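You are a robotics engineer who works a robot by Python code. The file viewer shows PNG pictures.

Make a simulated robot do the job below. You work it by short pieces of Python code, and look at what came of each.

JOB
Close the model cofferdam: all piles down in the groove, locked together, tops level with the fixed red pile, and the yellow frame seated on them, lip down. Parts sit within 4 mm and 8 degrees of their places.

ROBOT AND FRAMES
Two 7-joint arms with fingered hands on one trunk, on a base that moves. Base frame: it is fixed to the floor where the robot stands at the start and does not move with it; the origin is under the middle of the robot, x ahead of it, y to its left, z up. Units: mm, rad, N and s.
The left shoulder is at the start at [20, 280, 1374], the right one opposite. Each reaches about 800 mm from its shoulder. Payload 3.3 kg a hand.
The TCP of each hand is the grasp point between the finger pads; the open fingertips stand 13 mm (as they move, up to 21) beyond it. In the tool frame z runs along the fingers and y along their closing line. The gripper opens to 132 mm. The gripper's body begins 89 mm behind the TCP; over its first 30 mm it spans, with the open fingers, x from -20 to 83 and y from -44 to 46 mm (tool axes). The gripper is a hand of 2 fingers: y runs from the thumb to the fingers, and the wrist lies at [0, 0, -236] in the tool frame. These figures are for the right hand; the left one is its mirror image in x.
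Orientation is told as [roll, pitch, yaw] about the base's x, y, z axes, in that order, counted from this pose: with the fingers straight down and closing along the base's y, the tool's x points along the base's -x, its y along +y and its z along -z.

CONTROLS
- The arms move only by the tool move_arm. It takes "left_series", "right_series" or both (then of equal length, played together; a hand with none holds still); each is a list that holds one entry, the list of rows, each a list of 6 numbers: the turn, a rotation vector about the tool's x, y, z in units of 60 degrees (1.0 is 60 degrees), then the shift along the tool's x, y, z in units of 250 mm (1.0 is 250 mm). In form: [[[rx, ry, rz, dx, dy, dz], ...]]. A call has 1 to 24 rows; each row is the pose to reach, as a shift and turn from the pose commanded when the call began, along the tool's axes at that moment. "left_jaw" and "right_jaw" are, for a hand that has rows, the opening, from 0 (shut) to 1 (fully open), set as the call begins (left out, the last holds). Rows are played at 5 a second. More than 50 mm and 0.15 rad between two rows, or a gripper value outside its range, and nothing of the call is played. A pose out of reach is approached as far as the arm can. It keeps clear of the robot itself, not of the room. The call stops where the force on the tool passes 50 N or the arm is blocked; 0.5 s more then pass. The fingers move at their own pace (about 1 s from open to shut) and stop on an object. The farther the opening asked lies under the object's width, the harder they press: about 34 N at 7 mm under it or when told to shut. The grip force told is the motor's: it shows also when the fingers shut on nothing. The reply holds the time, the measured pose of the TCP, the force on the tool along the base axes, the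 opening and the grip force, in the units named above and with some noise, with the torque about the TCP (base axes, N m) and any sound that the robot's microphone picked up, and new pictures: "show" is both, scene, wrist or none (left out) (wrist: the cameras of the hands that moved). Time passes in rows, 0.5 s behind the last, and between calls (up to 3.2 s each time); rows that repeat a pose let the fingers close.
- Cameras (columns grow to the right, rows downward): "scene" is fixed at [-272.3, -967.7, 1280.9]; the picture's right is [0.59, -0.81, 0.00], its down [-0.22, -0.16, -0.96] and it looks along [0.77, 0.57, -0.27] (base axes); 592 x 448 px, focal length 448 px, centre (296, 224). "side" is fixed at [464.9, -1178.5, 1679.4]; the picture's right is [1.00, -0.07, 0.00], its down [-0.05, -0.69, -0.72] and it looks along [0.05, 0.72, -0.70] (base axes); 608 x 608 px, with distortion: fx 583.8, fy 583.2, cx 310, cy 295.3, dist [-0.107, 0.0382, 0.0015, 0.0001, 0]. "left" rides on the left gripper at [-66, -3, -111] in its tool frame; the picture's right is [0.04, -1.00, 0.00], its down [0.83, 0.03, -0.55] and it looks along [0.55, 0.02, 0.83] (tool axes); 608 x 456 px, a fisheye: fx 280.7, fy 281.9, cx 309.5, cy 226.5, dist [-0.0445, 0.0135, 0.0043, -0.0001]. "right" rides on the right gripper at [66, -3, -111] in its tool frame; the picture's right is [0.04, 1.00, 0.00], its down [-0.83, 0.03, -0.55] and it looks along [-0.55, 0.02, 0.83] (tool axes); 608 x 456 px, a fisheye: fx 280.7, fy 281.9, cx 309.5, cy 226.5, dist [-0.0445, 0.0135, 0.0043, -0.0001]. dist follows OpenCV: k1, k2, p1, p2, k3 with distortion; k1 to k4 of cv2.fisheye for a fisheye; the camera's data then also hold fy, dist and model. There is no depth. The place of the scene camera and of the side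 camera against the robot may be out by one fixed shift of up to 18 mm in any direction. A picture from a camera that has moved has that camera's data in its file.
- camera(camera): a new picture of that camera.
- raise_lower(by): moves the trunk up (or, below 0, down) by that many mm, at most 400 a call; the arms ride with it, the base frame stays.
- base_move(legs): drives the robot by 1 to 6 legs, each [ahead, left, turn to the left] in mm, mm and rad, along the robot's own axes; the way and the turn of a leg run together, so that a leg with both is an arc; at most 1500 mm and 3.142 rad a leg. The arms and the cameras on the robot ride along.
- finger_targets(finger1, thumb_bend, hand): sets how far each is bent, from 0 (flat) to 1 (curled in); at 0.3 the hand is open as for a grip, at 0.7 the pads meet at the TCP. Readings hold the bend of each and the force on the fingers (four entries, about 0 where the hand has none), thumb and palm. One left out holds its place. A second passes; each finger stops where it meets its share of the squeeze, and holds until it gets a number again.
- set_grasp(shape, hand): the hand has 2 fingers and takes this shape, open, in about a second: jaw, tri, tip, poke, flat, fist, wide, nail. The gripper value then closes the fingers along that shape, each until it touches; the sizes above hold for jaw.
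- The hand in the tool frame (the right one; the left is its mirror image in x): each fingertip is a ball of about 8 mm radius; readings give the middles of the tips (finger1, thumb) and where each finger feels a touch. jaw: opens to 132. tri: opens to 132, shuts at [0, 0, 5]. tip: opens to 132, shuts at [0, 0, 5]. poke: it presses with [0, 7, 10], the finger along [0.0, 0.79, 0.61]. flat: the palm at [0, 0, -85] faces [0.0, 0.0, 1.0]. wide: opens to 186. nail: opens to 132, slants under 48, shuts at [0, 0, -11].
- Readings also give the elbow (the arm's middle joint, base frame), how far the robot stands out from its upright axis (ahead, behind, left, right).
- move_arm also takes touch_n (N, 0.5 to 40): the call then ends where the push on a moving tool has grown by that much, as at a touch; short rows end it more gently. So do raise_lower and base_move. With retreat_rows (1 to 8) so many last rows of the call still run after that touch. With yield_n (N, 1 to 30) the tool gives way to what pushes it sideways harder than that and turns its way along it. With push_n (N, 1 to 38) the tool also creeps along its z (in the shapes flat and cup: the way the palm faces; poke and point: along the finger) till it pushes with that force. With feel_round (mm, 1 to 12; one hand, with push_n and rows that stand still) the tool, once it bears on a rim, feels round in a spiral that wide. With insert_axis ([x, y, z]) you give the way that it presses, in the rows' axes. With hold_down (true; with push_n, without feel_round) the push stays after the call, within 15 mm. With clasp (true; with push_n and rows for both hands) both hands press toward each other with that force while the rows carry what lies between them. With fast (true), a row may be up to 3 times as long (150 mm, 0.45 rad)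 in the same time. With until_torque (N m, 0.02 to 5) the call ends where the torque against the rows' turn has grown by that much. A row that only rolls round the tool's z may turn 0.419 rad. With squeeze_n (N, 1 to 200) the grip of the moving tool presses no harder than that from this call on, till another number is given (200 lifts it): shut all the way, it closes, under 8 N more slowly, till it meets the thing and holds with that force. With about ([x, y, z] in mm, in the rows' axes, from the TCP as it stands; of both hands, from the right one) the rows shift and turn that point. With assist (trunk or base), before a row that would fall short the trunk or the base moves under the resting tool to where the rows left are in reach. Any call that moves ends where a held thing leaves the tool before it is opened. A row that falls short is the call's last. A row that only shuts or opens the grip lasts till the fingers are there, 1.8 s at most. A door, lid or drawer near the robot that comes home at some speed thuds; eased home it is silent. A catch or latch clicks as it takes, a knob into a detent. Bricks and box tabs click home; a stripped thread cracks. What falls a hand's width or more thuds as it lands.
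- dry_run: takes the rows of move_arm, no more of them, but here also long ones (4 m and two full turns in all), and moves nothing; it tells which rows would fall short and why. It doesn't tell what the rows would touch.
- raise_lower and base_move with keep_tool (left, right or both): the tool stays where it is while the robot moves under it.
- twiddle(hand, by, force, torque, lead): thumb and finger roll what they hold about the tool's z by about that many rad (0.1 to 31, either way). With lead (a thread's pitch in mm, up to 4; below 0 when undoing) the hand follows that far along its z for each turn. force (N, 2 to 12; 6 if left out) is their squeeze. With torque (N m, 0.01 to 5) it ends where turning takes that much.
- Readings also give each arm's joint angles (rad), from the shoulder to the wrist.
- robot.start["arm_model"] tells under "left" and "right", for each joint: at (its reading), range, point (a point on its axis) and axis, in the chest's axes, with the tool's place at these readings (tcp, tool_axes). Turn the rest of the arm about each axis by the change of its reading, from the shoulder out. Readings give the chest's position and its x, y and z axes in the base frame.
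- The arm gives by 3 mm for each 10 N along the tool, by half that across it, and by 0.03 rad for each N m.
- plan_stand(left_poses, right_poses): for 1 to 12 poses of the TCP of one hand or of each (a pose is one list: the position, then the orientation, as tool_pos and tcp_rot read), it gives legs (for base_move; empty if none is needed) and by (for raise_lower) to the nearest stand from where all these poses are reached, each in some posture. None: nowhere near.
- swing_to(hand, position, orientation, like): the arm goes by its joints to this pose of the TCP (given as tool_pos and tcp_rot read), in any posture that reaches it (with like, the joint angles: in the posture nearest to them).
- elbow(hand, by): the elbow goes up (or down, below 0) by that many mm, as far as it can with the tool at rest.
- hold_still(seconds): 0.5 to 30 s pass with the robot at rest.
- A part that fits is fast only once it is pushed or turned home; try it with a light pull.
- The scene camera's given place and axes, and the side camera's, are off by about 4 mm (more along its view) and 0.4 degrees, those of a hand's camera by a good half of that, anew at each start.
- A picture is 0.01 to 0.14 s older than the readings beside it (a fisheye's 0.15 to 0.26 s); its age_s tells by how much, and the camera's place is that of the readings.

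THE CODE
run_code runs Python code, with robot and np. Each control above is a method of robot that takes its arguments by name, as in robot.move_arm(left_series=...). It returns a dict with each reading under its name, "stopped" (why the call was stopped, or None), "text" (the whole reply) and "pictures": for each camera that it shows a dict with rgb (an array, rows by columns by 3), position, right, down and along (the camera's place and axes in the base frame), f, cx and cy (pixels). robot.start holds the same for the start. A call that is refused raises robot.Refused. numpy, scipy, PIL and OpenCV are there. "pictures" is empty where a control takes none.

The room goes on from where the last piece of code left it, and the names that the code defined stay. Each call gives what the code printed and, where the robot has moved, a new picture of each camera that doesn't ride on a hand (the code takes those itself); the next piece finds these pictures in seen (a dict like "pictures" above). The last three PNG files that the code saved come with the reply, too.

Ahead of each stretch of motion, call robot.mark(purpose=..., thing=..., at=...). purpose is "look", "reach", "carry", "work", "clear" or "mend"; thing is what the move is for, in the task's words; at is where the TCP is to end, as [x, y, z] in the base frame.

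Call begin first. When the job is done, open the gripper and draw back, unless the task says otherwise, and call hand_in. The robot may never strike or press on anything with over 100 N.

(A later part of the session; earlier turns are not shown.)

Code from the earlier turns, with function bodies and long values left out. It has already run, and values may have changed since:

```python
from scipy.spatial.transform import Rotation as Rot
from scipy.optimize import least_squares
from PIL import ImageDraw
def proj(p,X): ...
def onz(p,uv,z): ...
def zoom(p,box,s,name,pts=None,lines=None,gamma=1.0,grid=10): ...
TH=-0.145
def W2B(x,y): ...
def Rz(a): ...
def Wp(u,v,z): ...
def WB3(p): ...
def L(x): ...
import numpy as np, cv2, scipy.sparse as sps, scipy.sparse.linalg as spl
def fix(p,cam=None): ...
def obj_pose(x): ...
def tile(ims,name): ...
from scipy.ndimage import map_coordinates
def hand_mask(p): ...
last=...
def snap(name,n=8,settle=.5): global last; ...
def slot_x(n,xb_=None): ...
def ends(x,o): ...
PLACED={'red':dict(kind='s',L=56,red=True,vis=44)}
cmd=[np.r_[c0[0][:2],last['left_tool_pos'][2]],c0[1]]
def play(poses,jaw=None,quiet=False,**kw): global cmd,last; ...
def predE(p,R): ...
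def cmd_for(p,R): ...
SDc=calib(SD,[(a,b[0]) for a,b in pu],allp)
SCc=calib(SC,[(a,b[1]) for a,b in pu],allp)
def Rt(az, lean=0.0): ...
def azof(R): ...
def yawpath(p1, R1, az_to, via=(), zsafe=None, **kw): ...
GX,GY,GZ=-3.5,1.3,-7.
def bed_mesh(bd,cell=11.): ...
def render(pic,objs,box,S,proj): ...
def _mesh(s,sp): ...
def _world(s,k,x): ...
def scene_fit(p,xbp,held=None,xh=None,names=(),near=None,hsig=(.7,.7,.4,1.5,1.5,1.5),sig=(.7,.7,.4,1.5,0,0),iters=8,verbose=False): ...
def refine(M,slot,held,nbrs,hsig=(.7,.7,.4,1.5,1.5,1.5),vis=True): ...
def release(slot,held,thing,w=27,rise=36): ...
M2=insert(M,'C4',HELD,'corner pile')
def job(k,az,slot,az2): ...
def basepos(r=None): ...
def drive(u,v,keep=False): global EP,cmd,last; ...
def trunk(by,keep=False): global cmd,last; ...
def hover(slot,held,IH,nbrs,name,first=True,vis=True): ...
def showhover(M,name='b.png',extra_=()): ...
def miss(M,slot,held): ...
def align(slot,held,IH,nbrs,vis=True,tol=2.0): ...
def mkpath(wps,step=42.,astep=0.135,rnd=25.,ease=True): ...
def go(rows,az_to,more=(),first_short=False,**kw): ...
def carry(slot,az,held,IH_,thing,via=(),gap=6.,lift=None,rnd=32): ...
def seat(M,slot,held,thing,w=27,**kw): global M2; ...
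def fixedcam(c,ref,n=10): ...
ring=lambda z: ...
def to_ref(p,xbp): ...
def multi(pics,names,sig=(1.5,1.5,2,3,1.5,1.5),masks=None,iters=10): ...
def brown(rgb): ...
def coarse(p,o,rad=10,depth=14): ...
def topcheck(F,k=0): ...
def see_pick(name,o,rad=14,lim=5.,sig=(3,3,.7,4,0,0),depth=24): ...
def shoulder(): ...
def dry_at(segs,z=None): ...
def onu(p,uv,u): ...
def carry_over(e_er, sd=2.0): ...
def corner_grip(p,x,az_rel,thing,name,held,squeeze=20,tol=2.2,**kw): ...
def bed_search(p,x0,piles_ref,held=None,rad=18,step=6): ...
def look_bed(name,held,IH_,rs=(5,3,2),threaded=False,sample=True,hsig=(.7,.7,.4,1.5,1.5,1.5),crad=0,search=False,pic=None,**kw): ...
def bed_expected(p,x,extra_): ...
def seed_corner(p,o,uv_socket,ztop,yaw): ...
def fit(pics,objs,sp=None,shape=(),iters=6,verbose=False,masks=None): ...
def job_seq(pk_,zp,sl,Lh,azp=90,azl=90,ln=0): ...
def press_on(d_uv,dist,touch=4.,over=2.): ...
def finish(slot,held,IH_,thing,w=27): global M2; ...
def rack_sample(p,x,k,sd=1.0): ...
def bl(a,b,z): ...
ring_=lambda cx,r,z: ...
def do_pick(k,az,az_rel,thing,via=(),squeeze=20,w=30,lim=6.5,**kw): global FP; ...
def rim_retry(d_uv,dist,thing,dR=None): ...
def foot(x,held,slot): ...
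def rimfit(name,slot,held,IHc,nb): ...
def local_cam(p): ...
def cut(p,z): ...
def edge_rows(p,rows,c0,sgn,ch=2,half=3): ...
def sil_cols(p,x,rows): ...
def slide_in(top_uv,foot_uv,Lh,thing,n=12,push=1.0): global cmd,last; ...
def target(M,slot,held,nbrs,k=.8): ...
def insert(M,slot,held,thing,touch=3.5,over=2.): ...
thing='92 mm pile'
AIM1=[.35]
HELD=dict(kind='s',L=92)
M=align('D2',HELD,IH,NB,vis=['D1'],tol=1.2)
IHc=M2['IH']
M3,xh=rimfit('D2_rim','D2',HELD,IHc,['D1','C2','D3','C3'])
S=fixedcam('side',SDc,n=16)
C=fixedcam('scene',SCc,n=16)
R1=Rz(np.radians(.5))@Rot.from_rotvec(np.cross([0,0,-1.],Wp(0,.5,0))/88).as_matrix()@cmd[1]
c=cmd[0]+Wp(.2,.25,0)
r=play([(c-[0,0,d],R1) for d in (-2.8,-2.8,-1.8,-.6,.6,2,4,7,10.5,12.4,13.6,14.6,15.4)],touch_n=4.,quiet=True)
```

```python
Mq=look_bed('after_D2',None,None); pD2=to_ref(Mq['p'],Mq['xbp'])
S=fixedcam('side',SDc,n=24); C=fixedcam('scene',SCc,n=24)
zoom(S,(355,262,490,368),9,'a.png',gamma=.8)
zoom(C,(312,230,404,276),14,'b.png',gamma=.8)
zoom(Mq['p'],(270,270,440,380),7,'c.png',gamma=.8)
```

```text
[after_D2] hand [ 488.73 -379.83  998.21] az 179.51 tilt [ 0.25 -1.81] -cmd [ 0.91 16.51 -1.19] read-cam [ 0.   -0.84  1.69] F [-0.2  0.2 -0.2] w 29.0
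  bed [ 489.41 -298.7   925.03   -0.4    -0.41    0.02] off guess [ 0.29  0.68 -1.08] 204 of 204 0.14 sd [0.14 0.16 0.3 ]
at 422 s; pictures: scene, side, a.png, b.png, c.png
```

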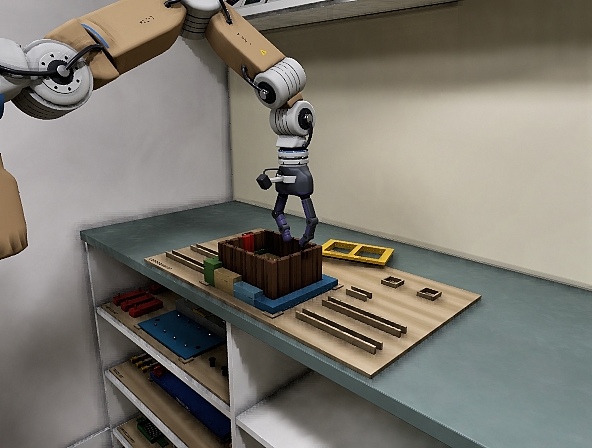

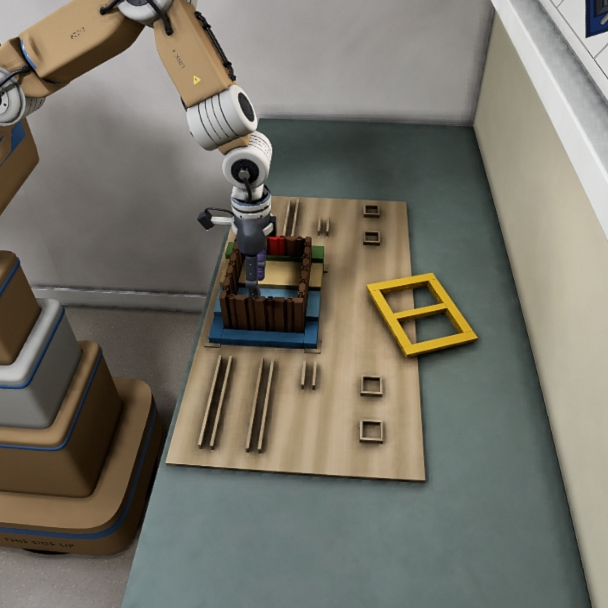

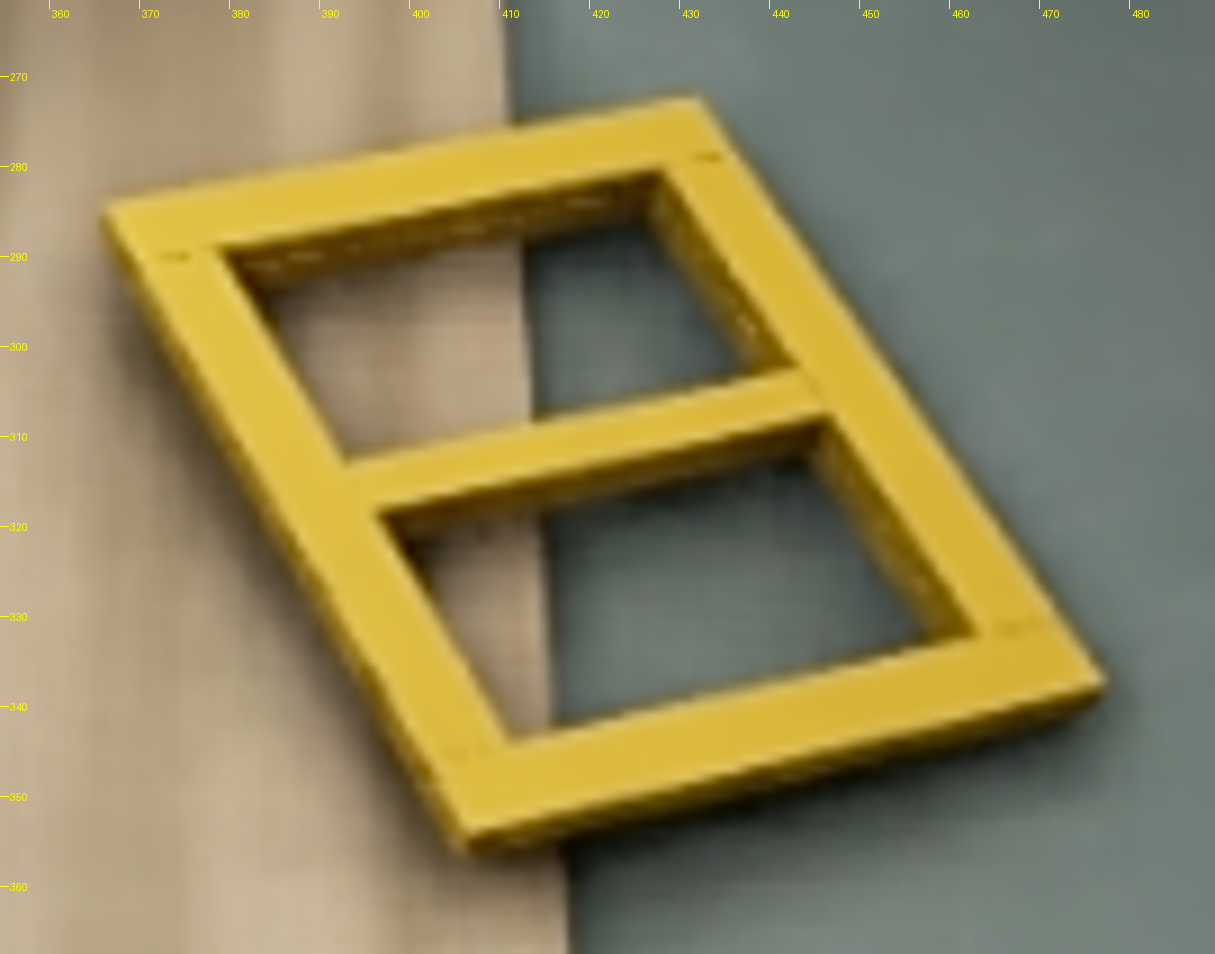

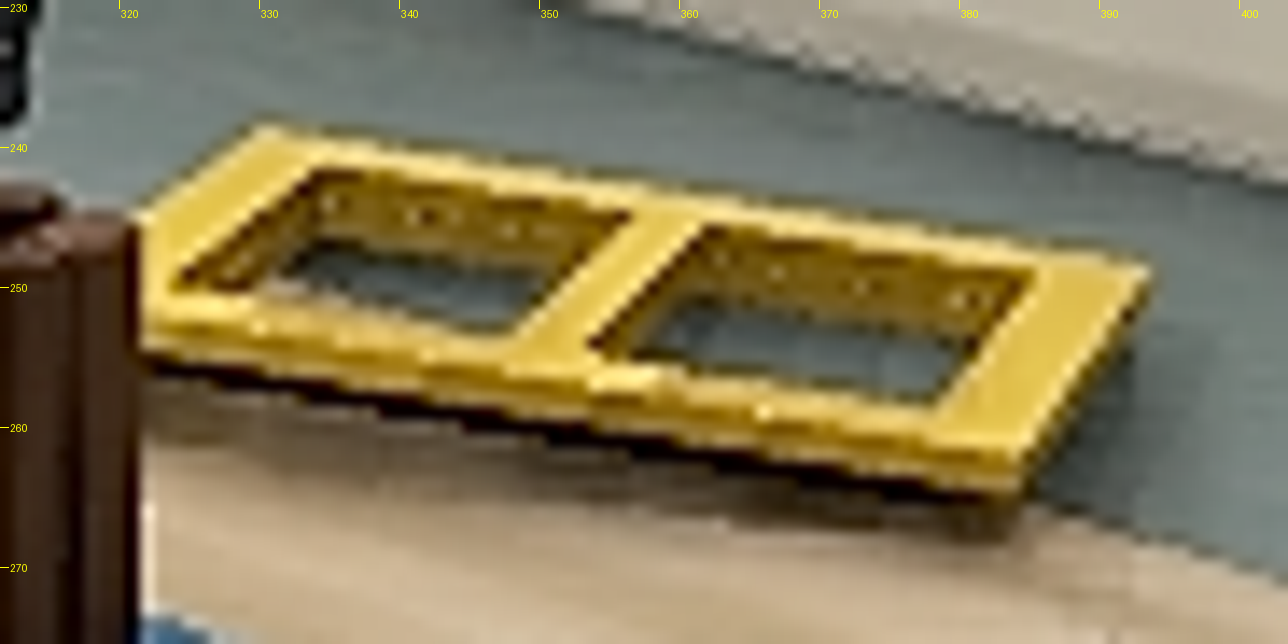

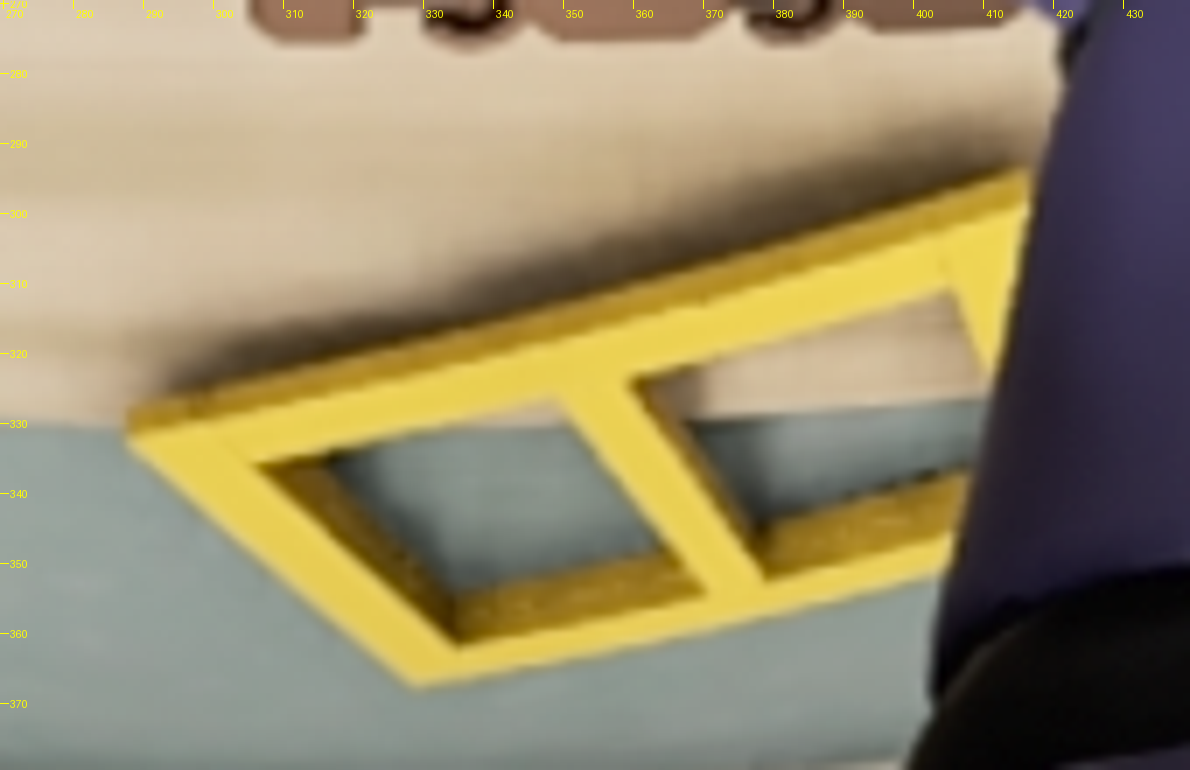

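```python
FD=dict(a=72.,b=91.,ai=53.,bi=72.,w=7.)
def fpts(d):
    a,b,ai,bi,w=[d[k] for k in ('a','b','ai','bi','w')]
    return dict(A=(-a,b),B=(a,b),C=(a,-b),D=(-a,-b),a=(-ai,bi),b=(ai,bi),c=(ai,-bi),d=(-ai,-bi),fl=(-ai,w),fr=(ai,w),nl=(-ai,-w),nr=(ai,-w))
OBS=[(S,dict(A=(365.9,284.5),B=(432.3,272.1),C=(477.6,337.1),D=(406.5,354.1),a=(378.6,288.9),b=(428.4,280.2),c=(463.4,332.1),d=(411.2,343.9),fl=(392.8,312.9),fr=(443.4,302.3),nl=(396.2,318.5),nr=(447.1,307.4))),
     (pD2,dict(D=(287.6,331.2),C=(328.8,368.1),d=(305.6,336.1),c=(334.5,361.9),nl=(349.2,326.1),nr=(370.6,354.4),fl=(359.1,323.9),fr=(378.8,352.5),a=(405.2,310.9))),
     (C,dict(B=(330.2,238.4),C=(393.8,248.6),D=(384.2,261.6)))]
ks=list(FD)
def res(z):
    t,R=obj_pose(z[:6]); P=fpts(dict(zip(ks,z[6:]))); o=[]
    for p,ob in OBS:
        for k,uv in ob.items(): o+=list(proj(p,t+R@[*P[k],0])[0]-uv)
    return np.array(o)
r=least_squares(res,np.r_[782,-315,888,21,0,0,list(FD.values())]); print(r.x.round(2),np.abs(r.fun).max(),r.fun.std())
xf=r.x[:6].copy(); FD=dict(zip(ks,r.x[6:])); t,R=obj_pose(xf); print({k:WB3(t+R@[*v,0]) for k,v in fpts(FD).items()})
def flines(x,d,zs=()):
    t,R=obj_pose(x); P=fpts(d); Ls=[]
    def seg(ks_,z=0): return np.concatenate([np.linspace(t+R@[*P[i],z],t+R@[*P[j],z],12) for i,j in zip(ks_,ks_[1:])])
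    Ls=[seg('ABCDA'),seg(['a','b','fr','fl','a']),seg(['d','c','nr','nl','d'])]
    for ks_,z in zs: Ls.append(seg(ks_,z))
    return Ls
zoom(S,(355,262,490,368),9,'a.png',gamma=.8,lines=flines(xf,FD,[('ADC',-6),(['a','b','c'],-15),(['nl','nr'],-12)]))
zoom(pD2,(270,270,440,380),7,'c.png',gamma=.8,lines=flines(xf,FD,[('AD',-6),(['d','c','b'],-15),(['fl','fr'],-12)]))
```

```text
[ 777.87 -312.02  885.66   23.23    2.53    4.7    73.07   89.07   53.69   70.46    6.99] 1.0094339387866853 0.3182318518445146
{'A': array([ 676.05, -259.03,  895.56]), 'B': array([ 809.78, -201.34,  883.6 ]), 'C': array([ 879.69, -365.01,  875.76]), 'D': array([ 745.96, -422.7 ,  887.72]), 'a': array([ 701.09, -268.48,  893.15]), 'b': array([ 799.35, -226.09,  884.36]), 'c': array([ 854.65, -355.56,  878.16]), 'd': array([ 756.39, -397.95,  886.95]), 'fl': array([ 726.  , -326.79,  890.36]), 'fr': array([ 824.26, -284.4 ,  881.57]), 'nl': array([ 731.48, -339.63,  889.75]), 'nr': array([ 829.74, -297.24,  880.96])}
at 422 s; pictures: a.png, c.png
```

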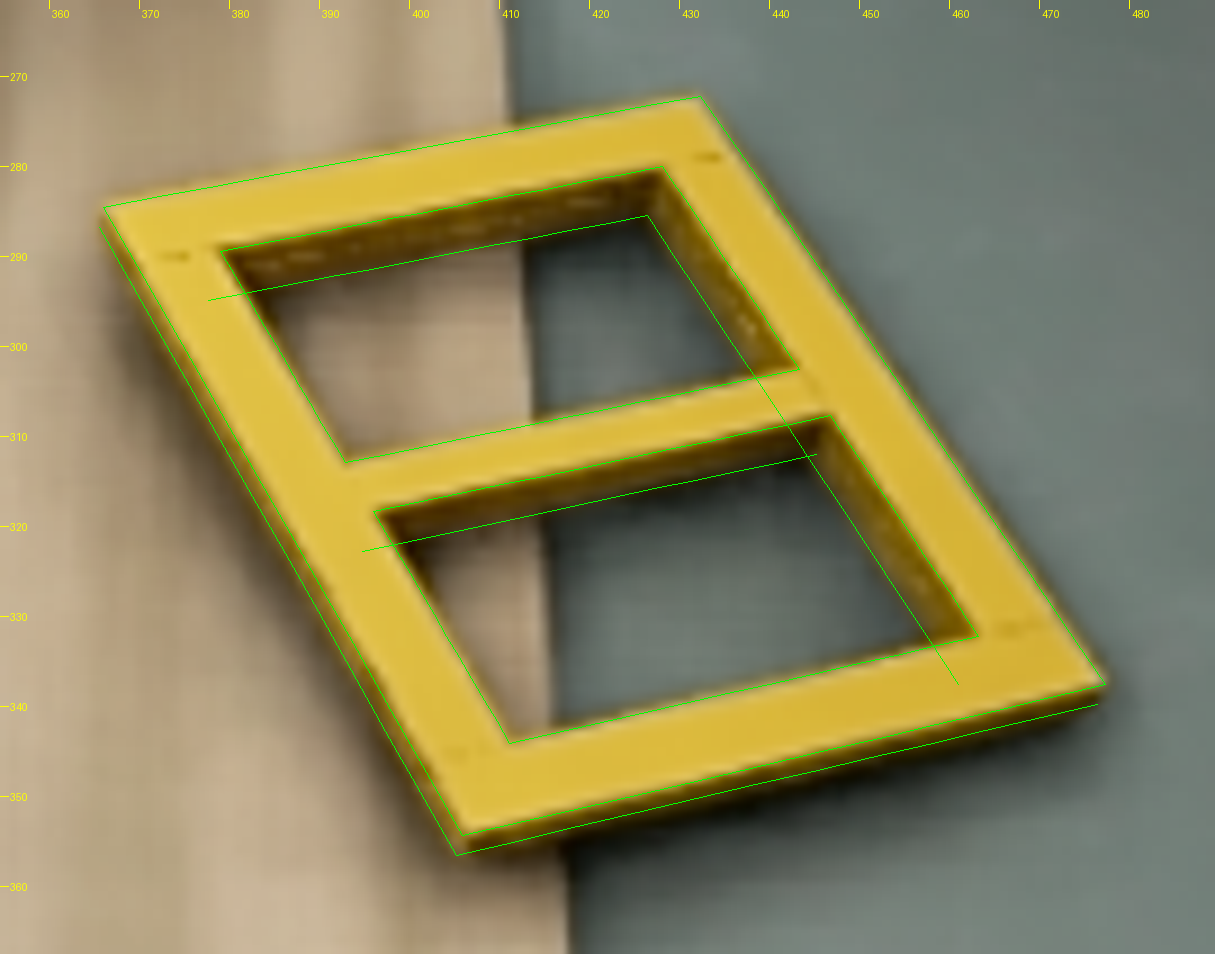

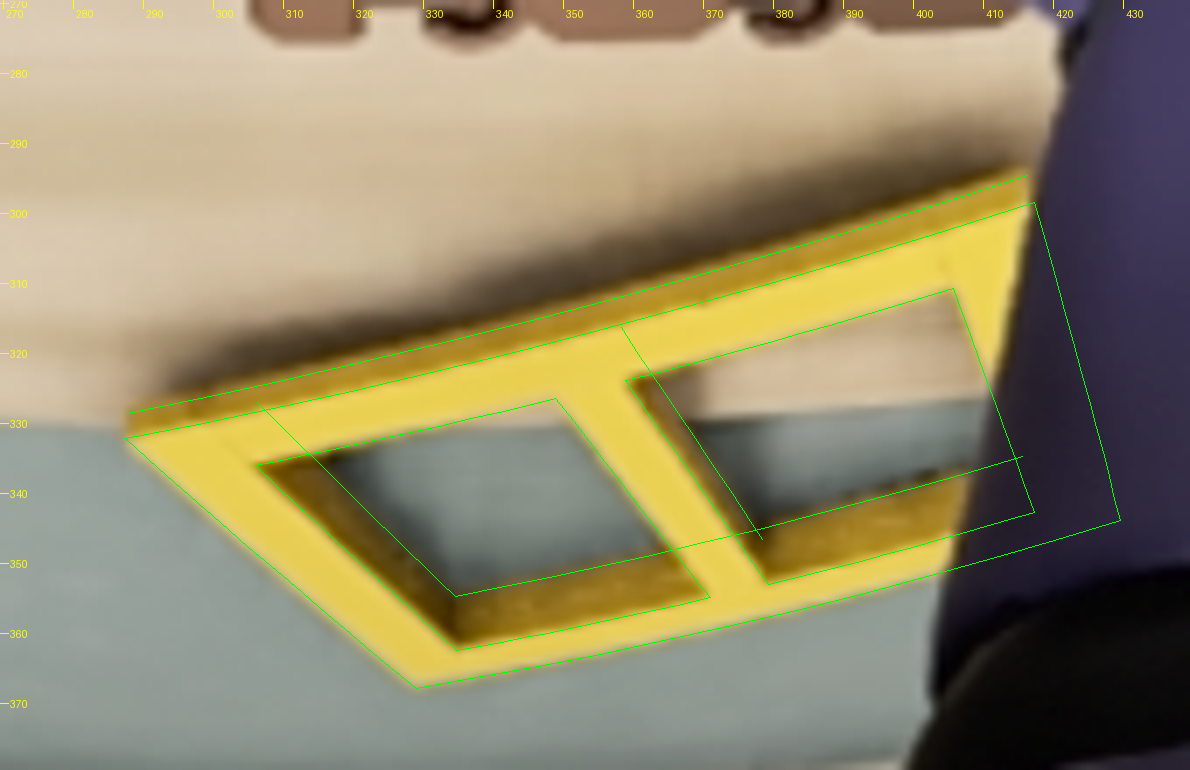

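```python
print('board edge',WB3(onz(S,np.array([413.3,305.]),871.5)),WB3(onz(S,np.array([415,335.]),871.5)))
s0=shoulder(); h0=WB3(cmd[0]+predE(*cmd)[0]); print(s0,h0)
for st in ((340,-560),(320,-540),(300,-500),(340,-60),(320,-80),(300,-120),(250,-300),(220,-300)):
  for az0,sg in ((203,1),):
    for ln in (8,16,25):
      a=[(778,-312,950,az0,sg*ln),(778,-312,884,az0,sg*ln),(770,-312,1010,az0,sg*ln),(493,-294,1005,az0-23,sg*(ln+5)),(493,-294,970,az0-23,sg*(ln+5)),(493,-294,1060,az0-23,sg*(ln+5))]
      print(st,az0,ln,dry_at([(st,a)])[:120].replace('left hand would fall short: ',''))
```

```text
board edge [ 768.24 -284.75  871.5 ] [ 767.07 -361.92  871.5 ]
[  99.74 -275.4  1296.3 ] [ 492.46 -375.41  996.83]
(340, -560) 203 8 row 4, 5, 6 (row 4: joint 2, 3 at its end (1 is at the shoulder); short by 164.0 mm and 0.24
(340, -560) 203 16 row 4, 5, 6 (row 4: joint 2, 3 at its end (1 is at the shoulder); short by 187.0 mm and 0.27
(340, -560) 203 25 row 4, 5, 6 (row 4: joint 2, 3 at its end (1 is at the shoulder); short by 209.0 mm and 0.31
(320, -540) 203 8 row 4, 5, 6 (row 4: joint 2, 3 at its end (1 is at the shoulder); short by 133.0 mm and 0.19
(320, -540) 203 16 row 4, 5, 6 (row 4: joint 2, 3 at its end (1 is at the shoulder); short by 156.0 mm and 0.22
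(320, -540) 203 25 row 4, 5, 6 (row 4: joint 2, 3 at its end (1 is at the shoulder); short by 179.0 mm and 0.26
(300, -500) 203 8 row 4, 5, 6 (row 4: joint 2, 3 at its end (1 is at the shoulder); short by 81.0 mm and 0.122
(300, -500) 203 16 row 4, 5, 6 (row 4: joint 2, 3 at its end (1 is at the shoulder); short by 106.0 mm and 0.15
(300, -500) 203 25 row 4, 5, 6 (row 4: joint 2, 3 at its end (1 is at the shoulder); short by 134.0 mm and 0.20
(340, -60) 203 8 row 4, 5, 6 (row 4: joint 3, 5 at its end (1 is at the shoulder); short by 244.0 mm and 0.36
(340, -60) 203 16 row 4, 5, 6 (row 4: joint 3, 5 at its end (1 is at the shoulder); short by 250.0 mm and 0.38
(340, -60) 203 25 row 4, 5, 6 (row 4: joint 3, 5 at its end (1 is at the shoulder); short by 255.0 mm and 0.38
(320, -80) 203 8 row 4, 5, 6 (row 4: joint 3, 5 at its end (1 is at the shoulder); short by 256.0 mm and 0.38
(320, -80) 203 16 row 4, 5, 6 (row 4: joint 3, 5 at its end (1 is at the shoulder); short by 262.0 mm and 0.40
(320, -80) 203 25 row 4, 5, 6 (row 4: joint 3, 5 at its end (1 is at the shoulder); short by 266.0 mm and 0.40
(300, -120) 203 8 row 4, 5, 6 (row 4: joint 3, 5 at its end (1 is at the shoulder); short by 278.0 mm and 0.41
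(300, -120) 203 16 row 3, 4, 5, 6 (row 3: joint 5 at its end (1 is at the shoulder); short by 27.0 mm and 0.0 r
(300, -120) 203 25 row 3, 4, 5, 6 (row 3: joint 5 at its end (1 is at the shoulder); short by 28.0 mm and 0.0 r
(250, -300) 203 8 row 4, 5, 6 (row 4: joint 4 at its end (1 is at the shoulder); short by 28.0 mm and 0.035 ra
(250, -300) 203 16 row 4, 5, 6 (row 4: joint 4 at its end (1 is at the shoulder); short by 55.0 mm and 0.087 ra
(250, -300) 203 25 row 4, 5, 6 (row 4: joint 4 at its end (1 is at the shoulder); short by 82.0 mm and 0.122 ra
(220, -300) 203 8 row 2, 6 (row 2: the arm is stretched; short by 29.0 mm and 0.0 rad; the last pose is in rea
(220, -300) 203 16 row 4, 5, 6 (row 4: joint 4 at its end (1 is at the shoulder); short by 28.0 mm and 0.035 ra
(220, -300) 203 25 row 4, 5, 6 (row 4: joint 4 at its end (1 is at the shoulder); short by 54.0 mm and 0.087 ra
at 422 s; pictures: scene, side
```

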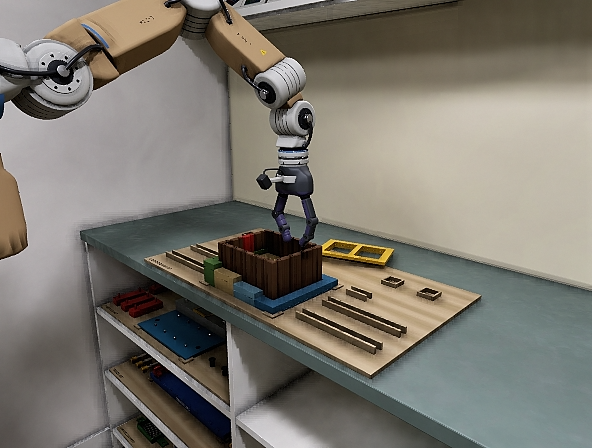

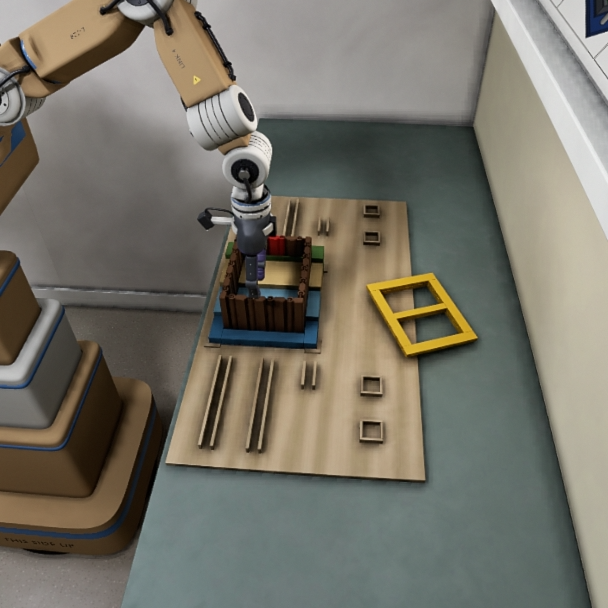

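```python
def hand_frame(x,lean,gz=-5.,gy=GY):
    t,R=obj_pose(x); R0f=Rz(np.radians(x[3])+TH); Rh=R@R0f.T@Rt(x[3]+180,lean)
    return t+R@np.array([0,0,gz])-Rh@np.array([0.,gy,4.3]),Rh
LN=14.
hp,hR=hand_frame(xf,LN); print(WB3(hp),azof(hR),np.degrees(W2B(*hR[:2,2])),GY,last['left_fingertips'])
for st in ((265,-290),(285,-290)):
  for s2 in ((100,-285),(125,-285)):
    a=[(492+st[0]-s0[0],-375+st[1]-s0[1],997,180,0),(778,-312,960,203,9),(778,-312,884,203,9),(778,-312,940,203,9),(740,-312,1015,195,14)]
    b=[(493,-294,1005,180,14),(493,-294,970,180,14),(493,-294,1060,180,14),(400,-294,1100,180,14)]
    print(st,s2,dry_at([(st,a),(s2,b)])[:140])
```

```text
[ 776.33 -311.23  884.98] -157.2840875242305 [7.54 5.93] 1.3 [[0.3, 22.0, 4.0], [-0.3, -22.0, 5.0]]
(265, -290) (100, -285) every row is in reach
(265, -290) (125, -285) left hand would fall short: row 9 (row 9: joint 2, 4, 5 at its end (1 is at the shoulder); short by 13.0 mm and 0.0 rad; the last pose is in
(285, -290) (100, -285) every row is in reach
(285, -290) (125, -285) left hand would fall short: row 9 (row 9: joint 2, 4, 5 at its end (1 is at the shoulder); short by 13.0 mm and 0.0 rad; the last pose is in
at 422 s; pictures: scene, side
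```

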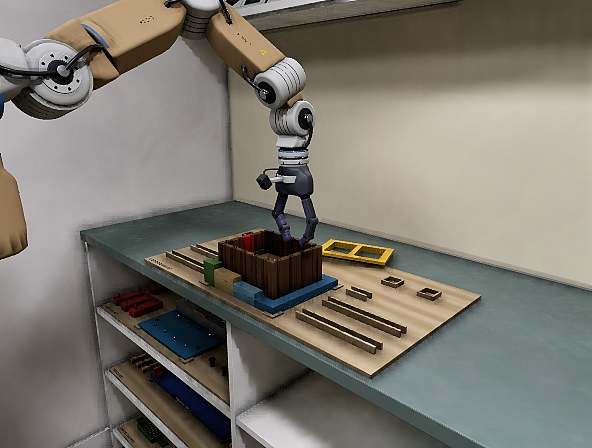

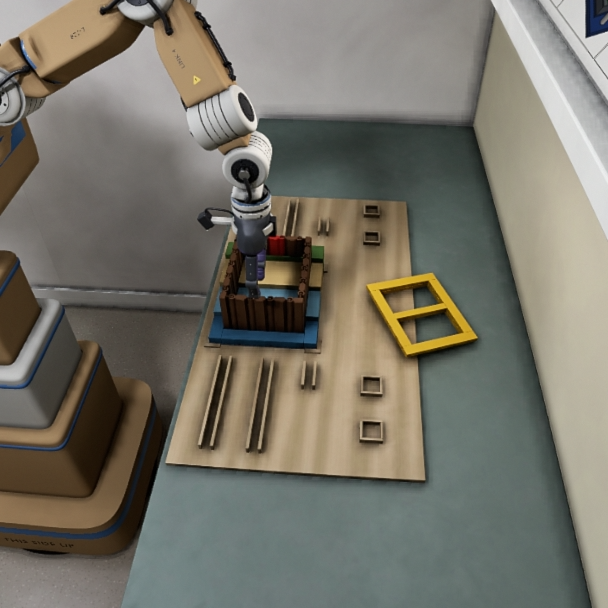

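```python
names=[n for n in PLACED if n!='red']; print(len(names))
PLACED['D2']['x'][2]=966.2
out,F=multi([pD2,S],list(PLACED),sig=(1.5,1.5,2,3,.5,.5),iters=8)
order=['red','G1','C1','N1','N2','N3','N4','C2','D1','D2','D3','C3','F4','F3','F2','F1','C4','G2']
for a,b in zip(order,order[1:]+order[:1]): print(a,b,(ends(out[a],PLACED[a])['bt']-ends(out[b],PLACED[b])['st']),end=' | ')
zoom(pD2,(280,60,550,300),4.5,'a.png',gamma=.7,grid=0); zoom(S,(205,222,335,352),8,'b.png',gamma=.6,grid=0)
```

```text
17
red [ 0.26 -0.19  0.19 -0.12] tilt [ 0.9  -0.19] sd [0.18 0.32 0.33 0.49 0.33 0.31]
G1 [ 0.81 -0.36  0.42 -0.84] tilt [-0.2   0.23] sd [0.19 0.43 0.42 0.67 0.34 0.33]
G2 [ 0.12 -0.76  0.4   0.11] tilt [ 0.13 -0.09] sd [0.38 0.55 0.53 0.62 0.46 0.42]
C4 [ 0.67  0.32  0.56 -0.82] tilt [0.21 0.24] sd [0.27 0.37 0.33 0.85 0.41 0.44]
F1 [-0.15  0.88 -0.09 -0.83] tilt [ 0.12 -0.08] sd [0.53 0.62 0.58 1.62 0.46 0.47]
F2 [ 0.78  0.45  0.07 -1.88] tilt [ 0.   -0.01] sd [0.81 1.05 1.1  2.35 0.5  0.5 ]
F3 [ 0.67  0.9  -0.98 -0.91] tilt [0.06 0.04] sd [0.29 0.12 0.32 0.64 0.43 0.45]
F4 [ 0.34  0.07 -0.68 -2.31] tilt [-0.37  0.32] sd [0.24 0.09 0.29 0.51 0.33 0.39]
C3 [ 1.62  0.03 -0.37 -0.22] tilt [0.06 0.34] sd [0.23 0.06 0.26 0.29 0.35 0.34]
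D3 [ 1.8   0.42 -0.42 -1.  ] tilt [ 0.06 -0.17] sd [0.25 0.07 0.38 0.32 0.42 0.41]
C1 [ 0.32  0.9  -0.15 -1.24] tilt [ 0.19 -0.12] sd [0.13 0.66 0.62 0.81 0.41 0.39]
N1 [ 0.33 -0.03  1.    0.38] tilt [ 0.01 -0.28] sd [0.1  0.64 0.73 0.39 0.46 0.4 ]
N2 [ 0.36 -0.5   0.37 -0.13] tilt [ 0.03 -0.18] sd [0.06 0.47 0.71 0.28 0.43 0.41]
N3 [ 0.14 -0.1   0.52  0.17] tilt [-0.08 -0.03] sd [0.06 0.31 0.68 0.26 0.39 0.44]
N4 [ 1.07 -0.25  0.01  0.58] tilt [0.03 0.09] sd [0.05 0.14 0.57 0.21 0.34 0.46]
C2 [ 0.9   0.24 -0.19 -2.87] tilt [0.04 0.12] sd [0.07 0.06 0.49 0.26 0.42 0.44]
D1 [ 1.13  0.15 -0.67  0.08] tilt [ 0.12 -0.05] sd [0.11 0.06 0.52 0.23 0.39 0.41]
D2 [ 1.81  0.51 -0.21 -0.09] tilt [-0.03 -0.06] sd [0.22 0.07 0.52 0.27 0.39 0.42]
red G1 [-0.39  0.46 -0.22] | G1 C1 [ 0.66 -0.66  0.6 ] | C1 N1 [ 0.04  0.69 -1.29] | N1 N2 [-0.4   0.08  0.5 ] | N2 N3 [ 0.41  0.33 -0.2 ] | N3 N4 [ 0.07 -0.81  0.52] | N4 C2 [-0.18  0.3   0.27] | C2 D1 [0.71 0.24 0.44] | D1 D2 [ 0.52  0.35 -0.49] | D2 D3 [-0.18 -0.41  0.14] | D3 C3 [-0.35 -0.74  0.01] | C3 F4 [-0.95  0.19  0.38] | F4 F3 [0.11 0.2  0.41] | F3 F2 [ 1.26 -0.01 -1.05] | F2 F1 [ 0.35 -1.05  0.14] | F1 C4 [ 1.05  0.7  -0.6 ] | C4 G2 [0.37 0.3  0.07] | G2 red [ 0.01 -0.57  0.13] |
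at 422 s; pictures: a.png, b.png
```

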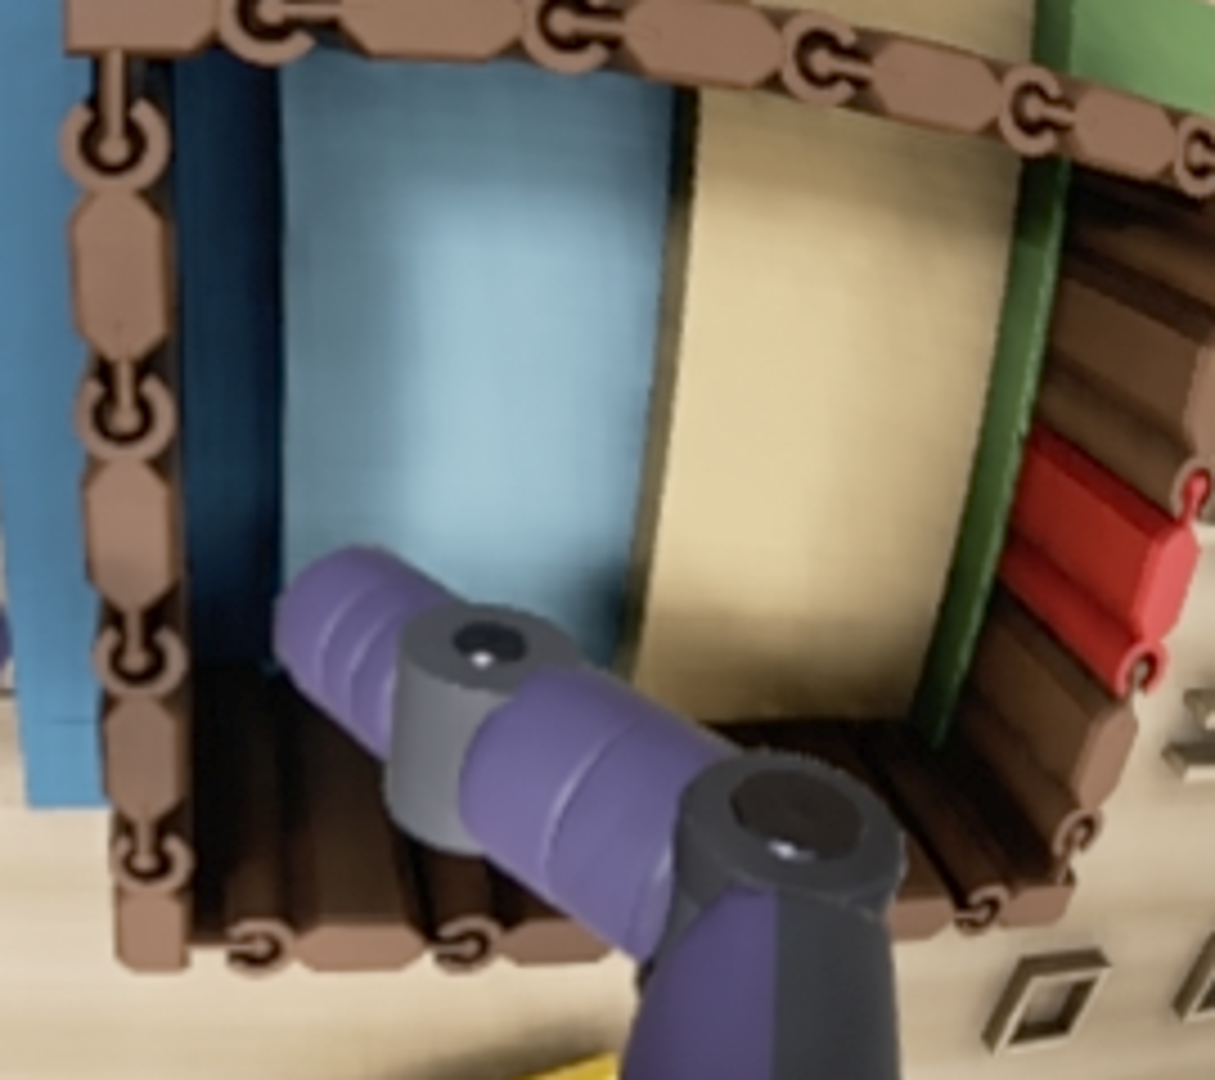

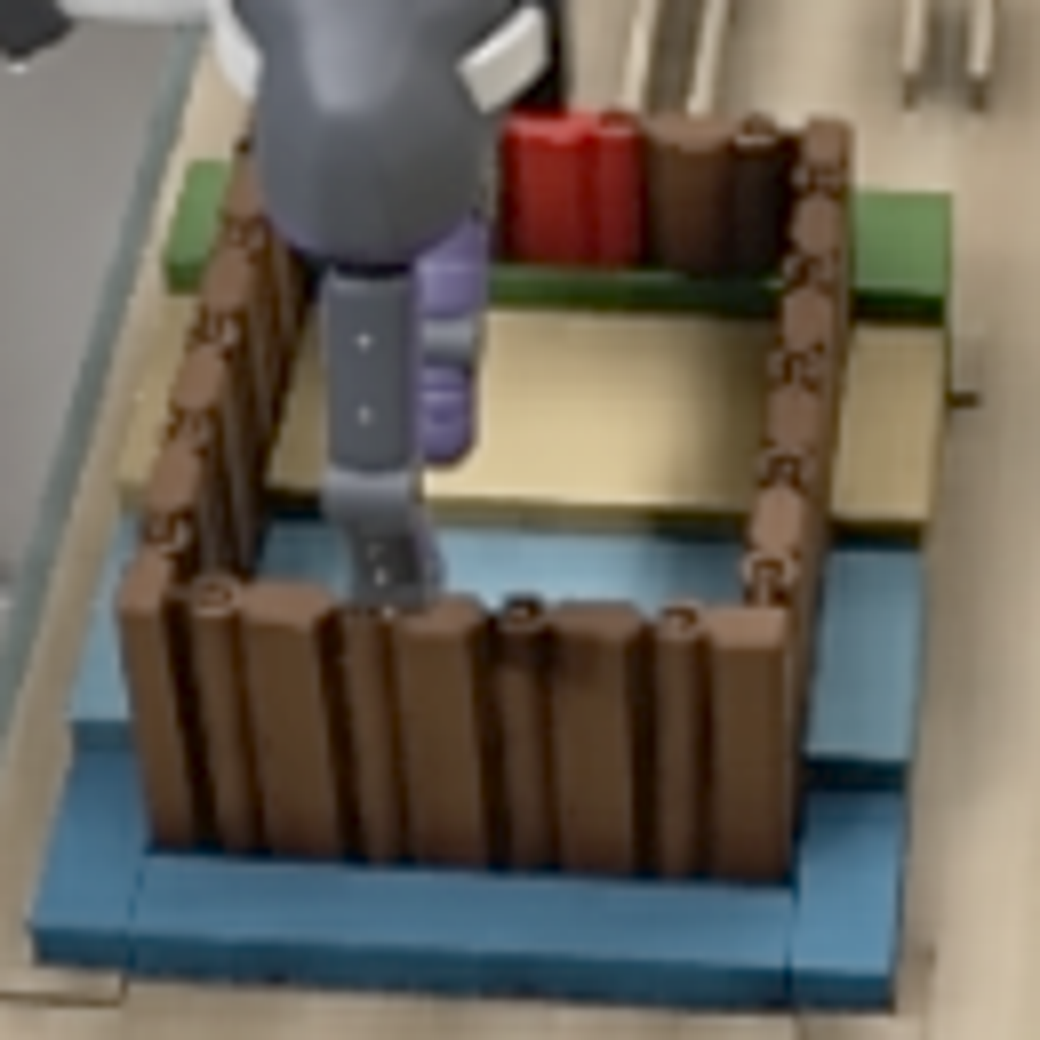

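```python
for n in names: PLACED[n]['x']=out[n]*[1,1,1,1,0,0]
def fedges(d):
    a,b,ai,bi,w=[d[k] for k in ('a','b','ai','bi','w')]; E=[]
    for s in (-1,1):
        E+=[((s*a,-b+3),(s*a,b-3),(s,0)),((-a+3,s*b),(a-3,s*b),(0,s)),((-ai+3,s*bi),(ai-3,s*bi),(0,-s)),((-ai+3,s*w),(ai-3,s*w),(0,s))]
        for q in (-1,1): E.append(((s*ai,q*(w+3)),(s*ai,q*(bi-3)),(-s,0)))
    return E
def fsamp(d,n=22):
    P=[];N=[]
    for p0,p1,nn in fedges(d): P+=list(np.linspace(p0,p1,n)); N+=[nn]*n
    return np.c_[np.array(P),np.zeros(len(P))],np.c_[np.array(N,float),np.zeros(len(N))]
def fmeasure(p,x,d,rng=4.,mask=None):
    t,R=obj_pose(x); P,N=fsamp(d); T=np.c_[-N[:,1],N[:,0],N[:,2]]; W=P@R.T+t
    front=((W-np.array(p['position']))@np.array(p['along']))>10
    uv=proj(p,W); tn=proj(p,W+T@R.T)-uv; tn/=np.linalg.norm(tn,axis=1)[:,None]; n=np.c_[-tn[:,1],tn[:,0]]; o=((proj(p,W+N@R.T)-uv)*n).sum(1); n*=np.sign(o)[:,None]; sc=np.abs(o)
    I=p['rgb'].astype(float); H,Wd=I.shape[:2]; Q=np.zeros_like(uv); ok=np.zeros(len(uv),bool)
    for i in np.nonzero(front)[0]:
        r_=max(rng*sc[i],2.2); s=np.arange(-r_,r_+2.5,.25); pts=uv[i]+s[:,None]*n[i]
        if pts.min()<3 or pts[:,0].max()>Wd-4 or pts[:,1].max()>H-4: continue
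        if mask is not None and mask[pts[:,1].round().astype(int),pts[:,0].round().astype(int)].any(): continue
        v=np.stack([map_coordinates(I[...,c],[pts[:,1],pts[:,0]],order=1) for c in range(3)],1); c0=v[:3].mean(0)
        if not (c0[0]>130 and c0[1]>.72*c0[0] and c0[2]<.6*c0[0]): continue
        dd=np.linalg.norm(v-c0,axis=1); k=np.argmax(dd>38)
        if dd[k]<=38 or k<4 or k+7>=len(s): continue
        c1=v[k+5:k+8].mean(0); j0=max(0,k-9); f=((v-c0)@(c1-c0))/((c1-c0)@(c1-c0)); j=j0+np.argmax(f[j0:]>.5)
        se=s[j-1]+.25*(.5-f[j-1])/(f[j]-f[j-1]); Q[i]=uv[i]+se*n[i]; ok[i]=True
    return dict(Q=Q,n=n,ok=ok)
def ffit(pics,x0,d=None,masks=None,rs=(5,3,2),sig=(5,5,3,3,2,2),dims=False,wts=None):
    d=dict(d or FD); x=np.array(x0,float); ks=list(d); d0=np.array([d[k] for k in ks])
    for rng in rs:
        Ms=[fmeasure(p,x,d,rng,None if masks is None else masks[i]) for i,p in enumerate(pics)]
        def res(z):
            dd=dict(zip(ks,z[6:])) if dims else d; t,R=obj_pose(z[:6]); W=fsamp(dd)[0]@R.T+t
            return np.concatenate([((proj(p,W[m['ok']])-m['Q'][m['ok']])*m['n'][m['ok']]).sum(1)/.4*(1 if wts is None else wts[i]) for i,(p,m) in enumerate(zip(pics,Ms))]+[(z[:6]-x0)/np.array(sig)]+([(z[6:]-d0)/.8] if dims else []))
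        r=least_squares(res,np.r_[x,[d[k] for k in ks]] if dims else x,loss='cauchy',f_scale=1.5); x=r.x[:6]
        if dims: d=dict(zip(ks,r.x[6:]))
    sd=np.sqrt(np.diag(np.linalg.pinv(r.jac.T@r.jac)))
    return dict(x=x,d=d,M=Ms,n=[int(m['ok'].sum()) for m in Ms],mad=np.median(np.abs(r.fun))*.4,sd=sd[:6])
def fshow(p,Ff,i,box,s,name,extra=()):
    im=zoom(p,box,s,name,gamma=.8,lines=flines(Ff['x'],Ff['d'])+list(extra),grid=0); dr=ImageDraw.Draw(im); m=Ff['M'][i]
    for q in m['Q'][m['ok']]:
        X,Y=(q+.5-box[:2])*s; dr.ellipse([X-1.2,Y-1.2,X+1.2,Y+1.2],fill=(255,0,255))
    im.save(name); return im
Ff=ffit([S,pD2],xf,masks=[None,hand_mask(Mq['p'])],rs=(3,2),dims=True); print(Ff['x'],Ff['d'],Ff['n'],Ff['mad'],Ff['sd'])
xf=Ff['x']; FD=Ff['d']; thing='yellow frame'
hp,hR=hand_frame(xf,LN); robot.mark(purpose='reach',thing=thing,at=L(hp))
eold=predE(*cmd); drive(275-281,-290+17); carry_over(eold)
c=cmd_for(hp+[0,0,38],hR)
go(yawpath(c[0],c[1],203,via=[np.r_[c[0][:2]*.75+cmd[0][:2]*.25,990]],rnd=35),203,more=[(c[0]-[0,0,38],c[1])],jaw=34/132)
p=fix(snap('F_hover')); e,er=predE(*cmd); x0=xf.copy(); x0[:3]+=WB3(p['tp']-(cmd[0]+e))
zoom(p,(0,0,608,456),2,'a.png',gamma=.8,lines=flines(x0,FD),grid=0)
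```

```text
[ 777.78 -311.92  885.5    23.41    2.55    4.86] {'a': np.float64(72.87774867950921), 'b': np.float64(89.28577525418562), 'ai': np.float64(53.92857848246998), 'bi': np.float64(70.74098226531265), 'w': np.float64(6.760691132004134)} [264, 166] 0.09428819987461853 [0.09 0.09 0.09 0.08 0.08 0.1 ]
base [ -10.37 -268.82 1294.9   -89.67] t=423.5 uvz=[ 660.06 -392.65 1001.7 ] az=179.28 tilt=[-0.19 -1.66] F=[ 0.  -0.2  0. ] w=29.0 g=0.2 q=[ 0.21  2.15 -1.14  1.71 -0.59  0.46  1.53] stop=None [] read-cmd [0.39 9.43 2.3 ]
t=425.2 uvz=[ 775.92 -320.25  924.6 ] az=-157.51 tilt=[6.84 6.12] F=[-0.5  0.7 -0.8] w=34.9 g=0.1 q=[ 0.12  1.8  -1.23  1.11 -0.64  0.48  1.66] stop=None 
[F_hover] hand [ 773.96 -320.07  924.03] az -157.40 tilt [7.04 6.11] -cmd [ 1.96 10.58 -0.57] read-cam [ 2.1  -0.46  0.37] F [0.3 0.4 0.4] w 34.9
at 426 s; pictures: scene, side, a.png
```

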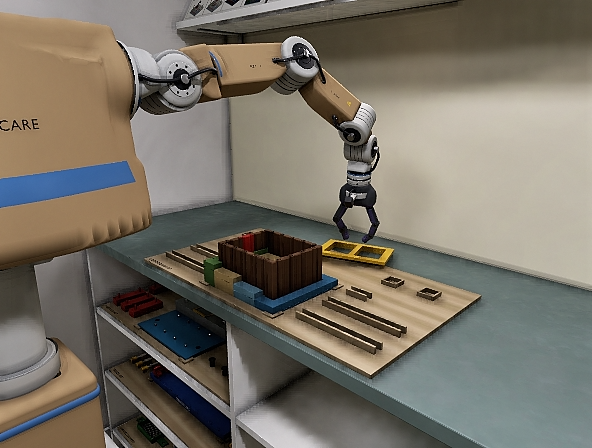

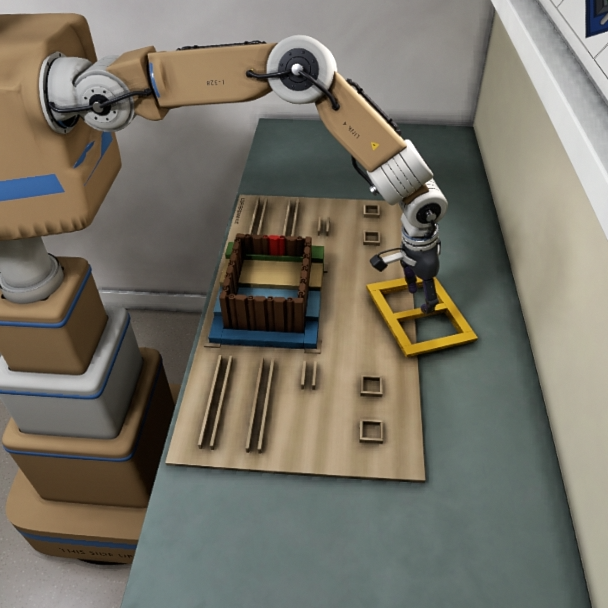

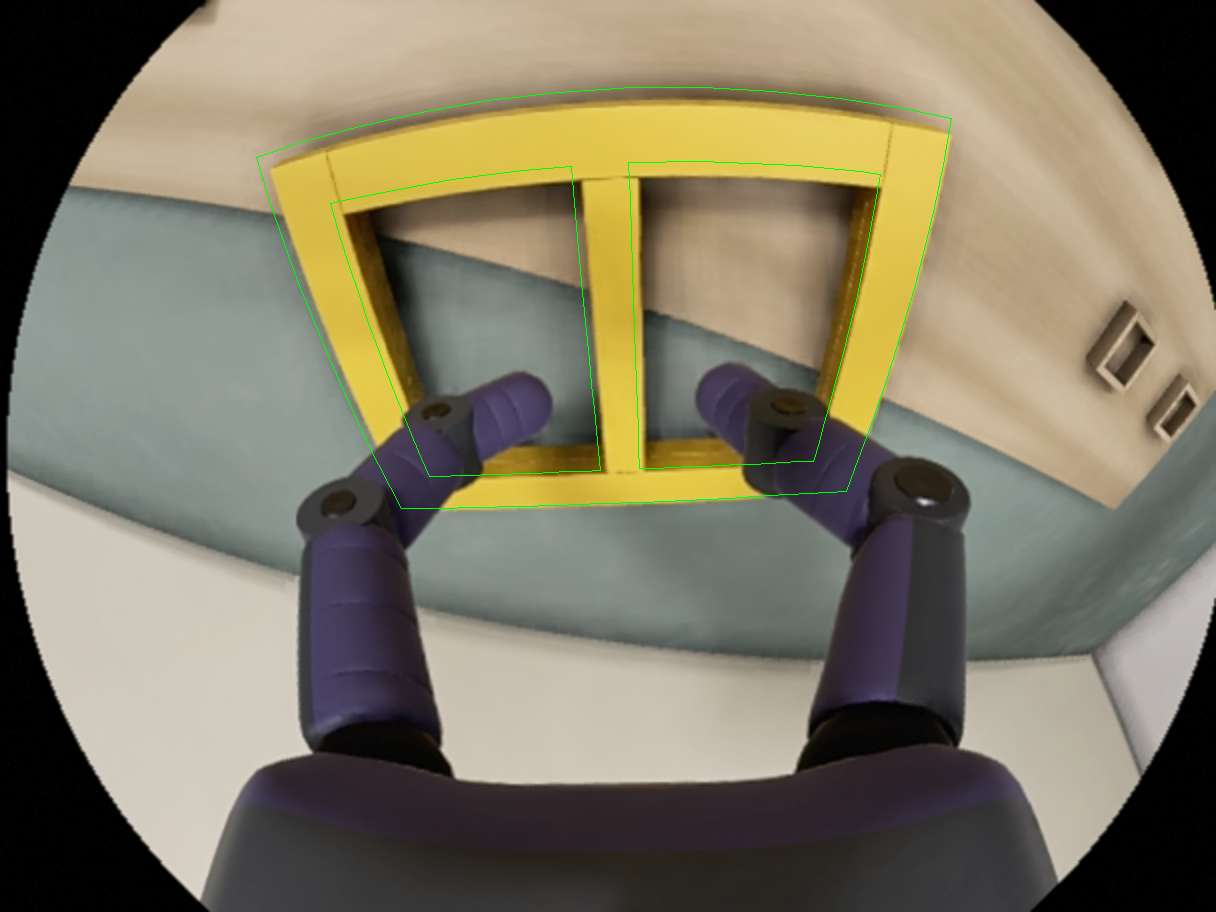

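```python
hm=hand_mask(p)
F1_=ffit([p],x0+[3,2.5,0,0,0,0],masks=[hm],rs=(6,4,3,2),sig=(8,8,5,3,2,2)); print(F1_['x'],F1_['x']-x0,F1_['n'],F1_['mad'],F1_['sd'])
F2_=ffit([p],F1_['x'],masks=[hm],rs=(2,2),dims=True); print(F2_['x'],F2_['d'],F2_['n'],F2_['mad'],F2_['sd'])
fshow(p,F1_,0,np.array((110,30,500,280)),3,'a.png')
hp,hR=hand_frame(F1_['x'],LN); print(WB3(hp),p['tR'].T@(hp-p['tp']),np.degrees(Rot.from_matrix(p['tR'].T@hR).as_rotvec()))
print('hand true minus cmd',WB3(p['tp']-cmd[0])+xf[:3]-F1_['x'][:3])
```

```text
[ 778.59 -317.19  884.27   23.29    2.22    5.22] [ 3.1   3.67 -2.46 -0.12 -0.34  0.36] [201] 0.15447303961050102 [0.04 0.04 0.06 0.04 0.07 0.05]
[ 778.63 -317.18  884.21   23.32    2.24    5.18] {'a': np.float64(72.61498069224527), 'b': np.float64(89.33981287293902), 'ai': np.float64(54.038981587787084), 'bi': np.float64(70.84631280270114), 'w': np.float64(6.674565095240052)} [201] 0.09039386908081722 [0.43 0.21 0.76 0.03 0.07 0.13]
[ 777.05 -316.4   883.59] [-2.04 -0.11 40.67] [-0.66 -0.14 -0.24]
hand true minus cmd [ 1.15 15.85  0.66]
at 426 s; pictures: a.png
```

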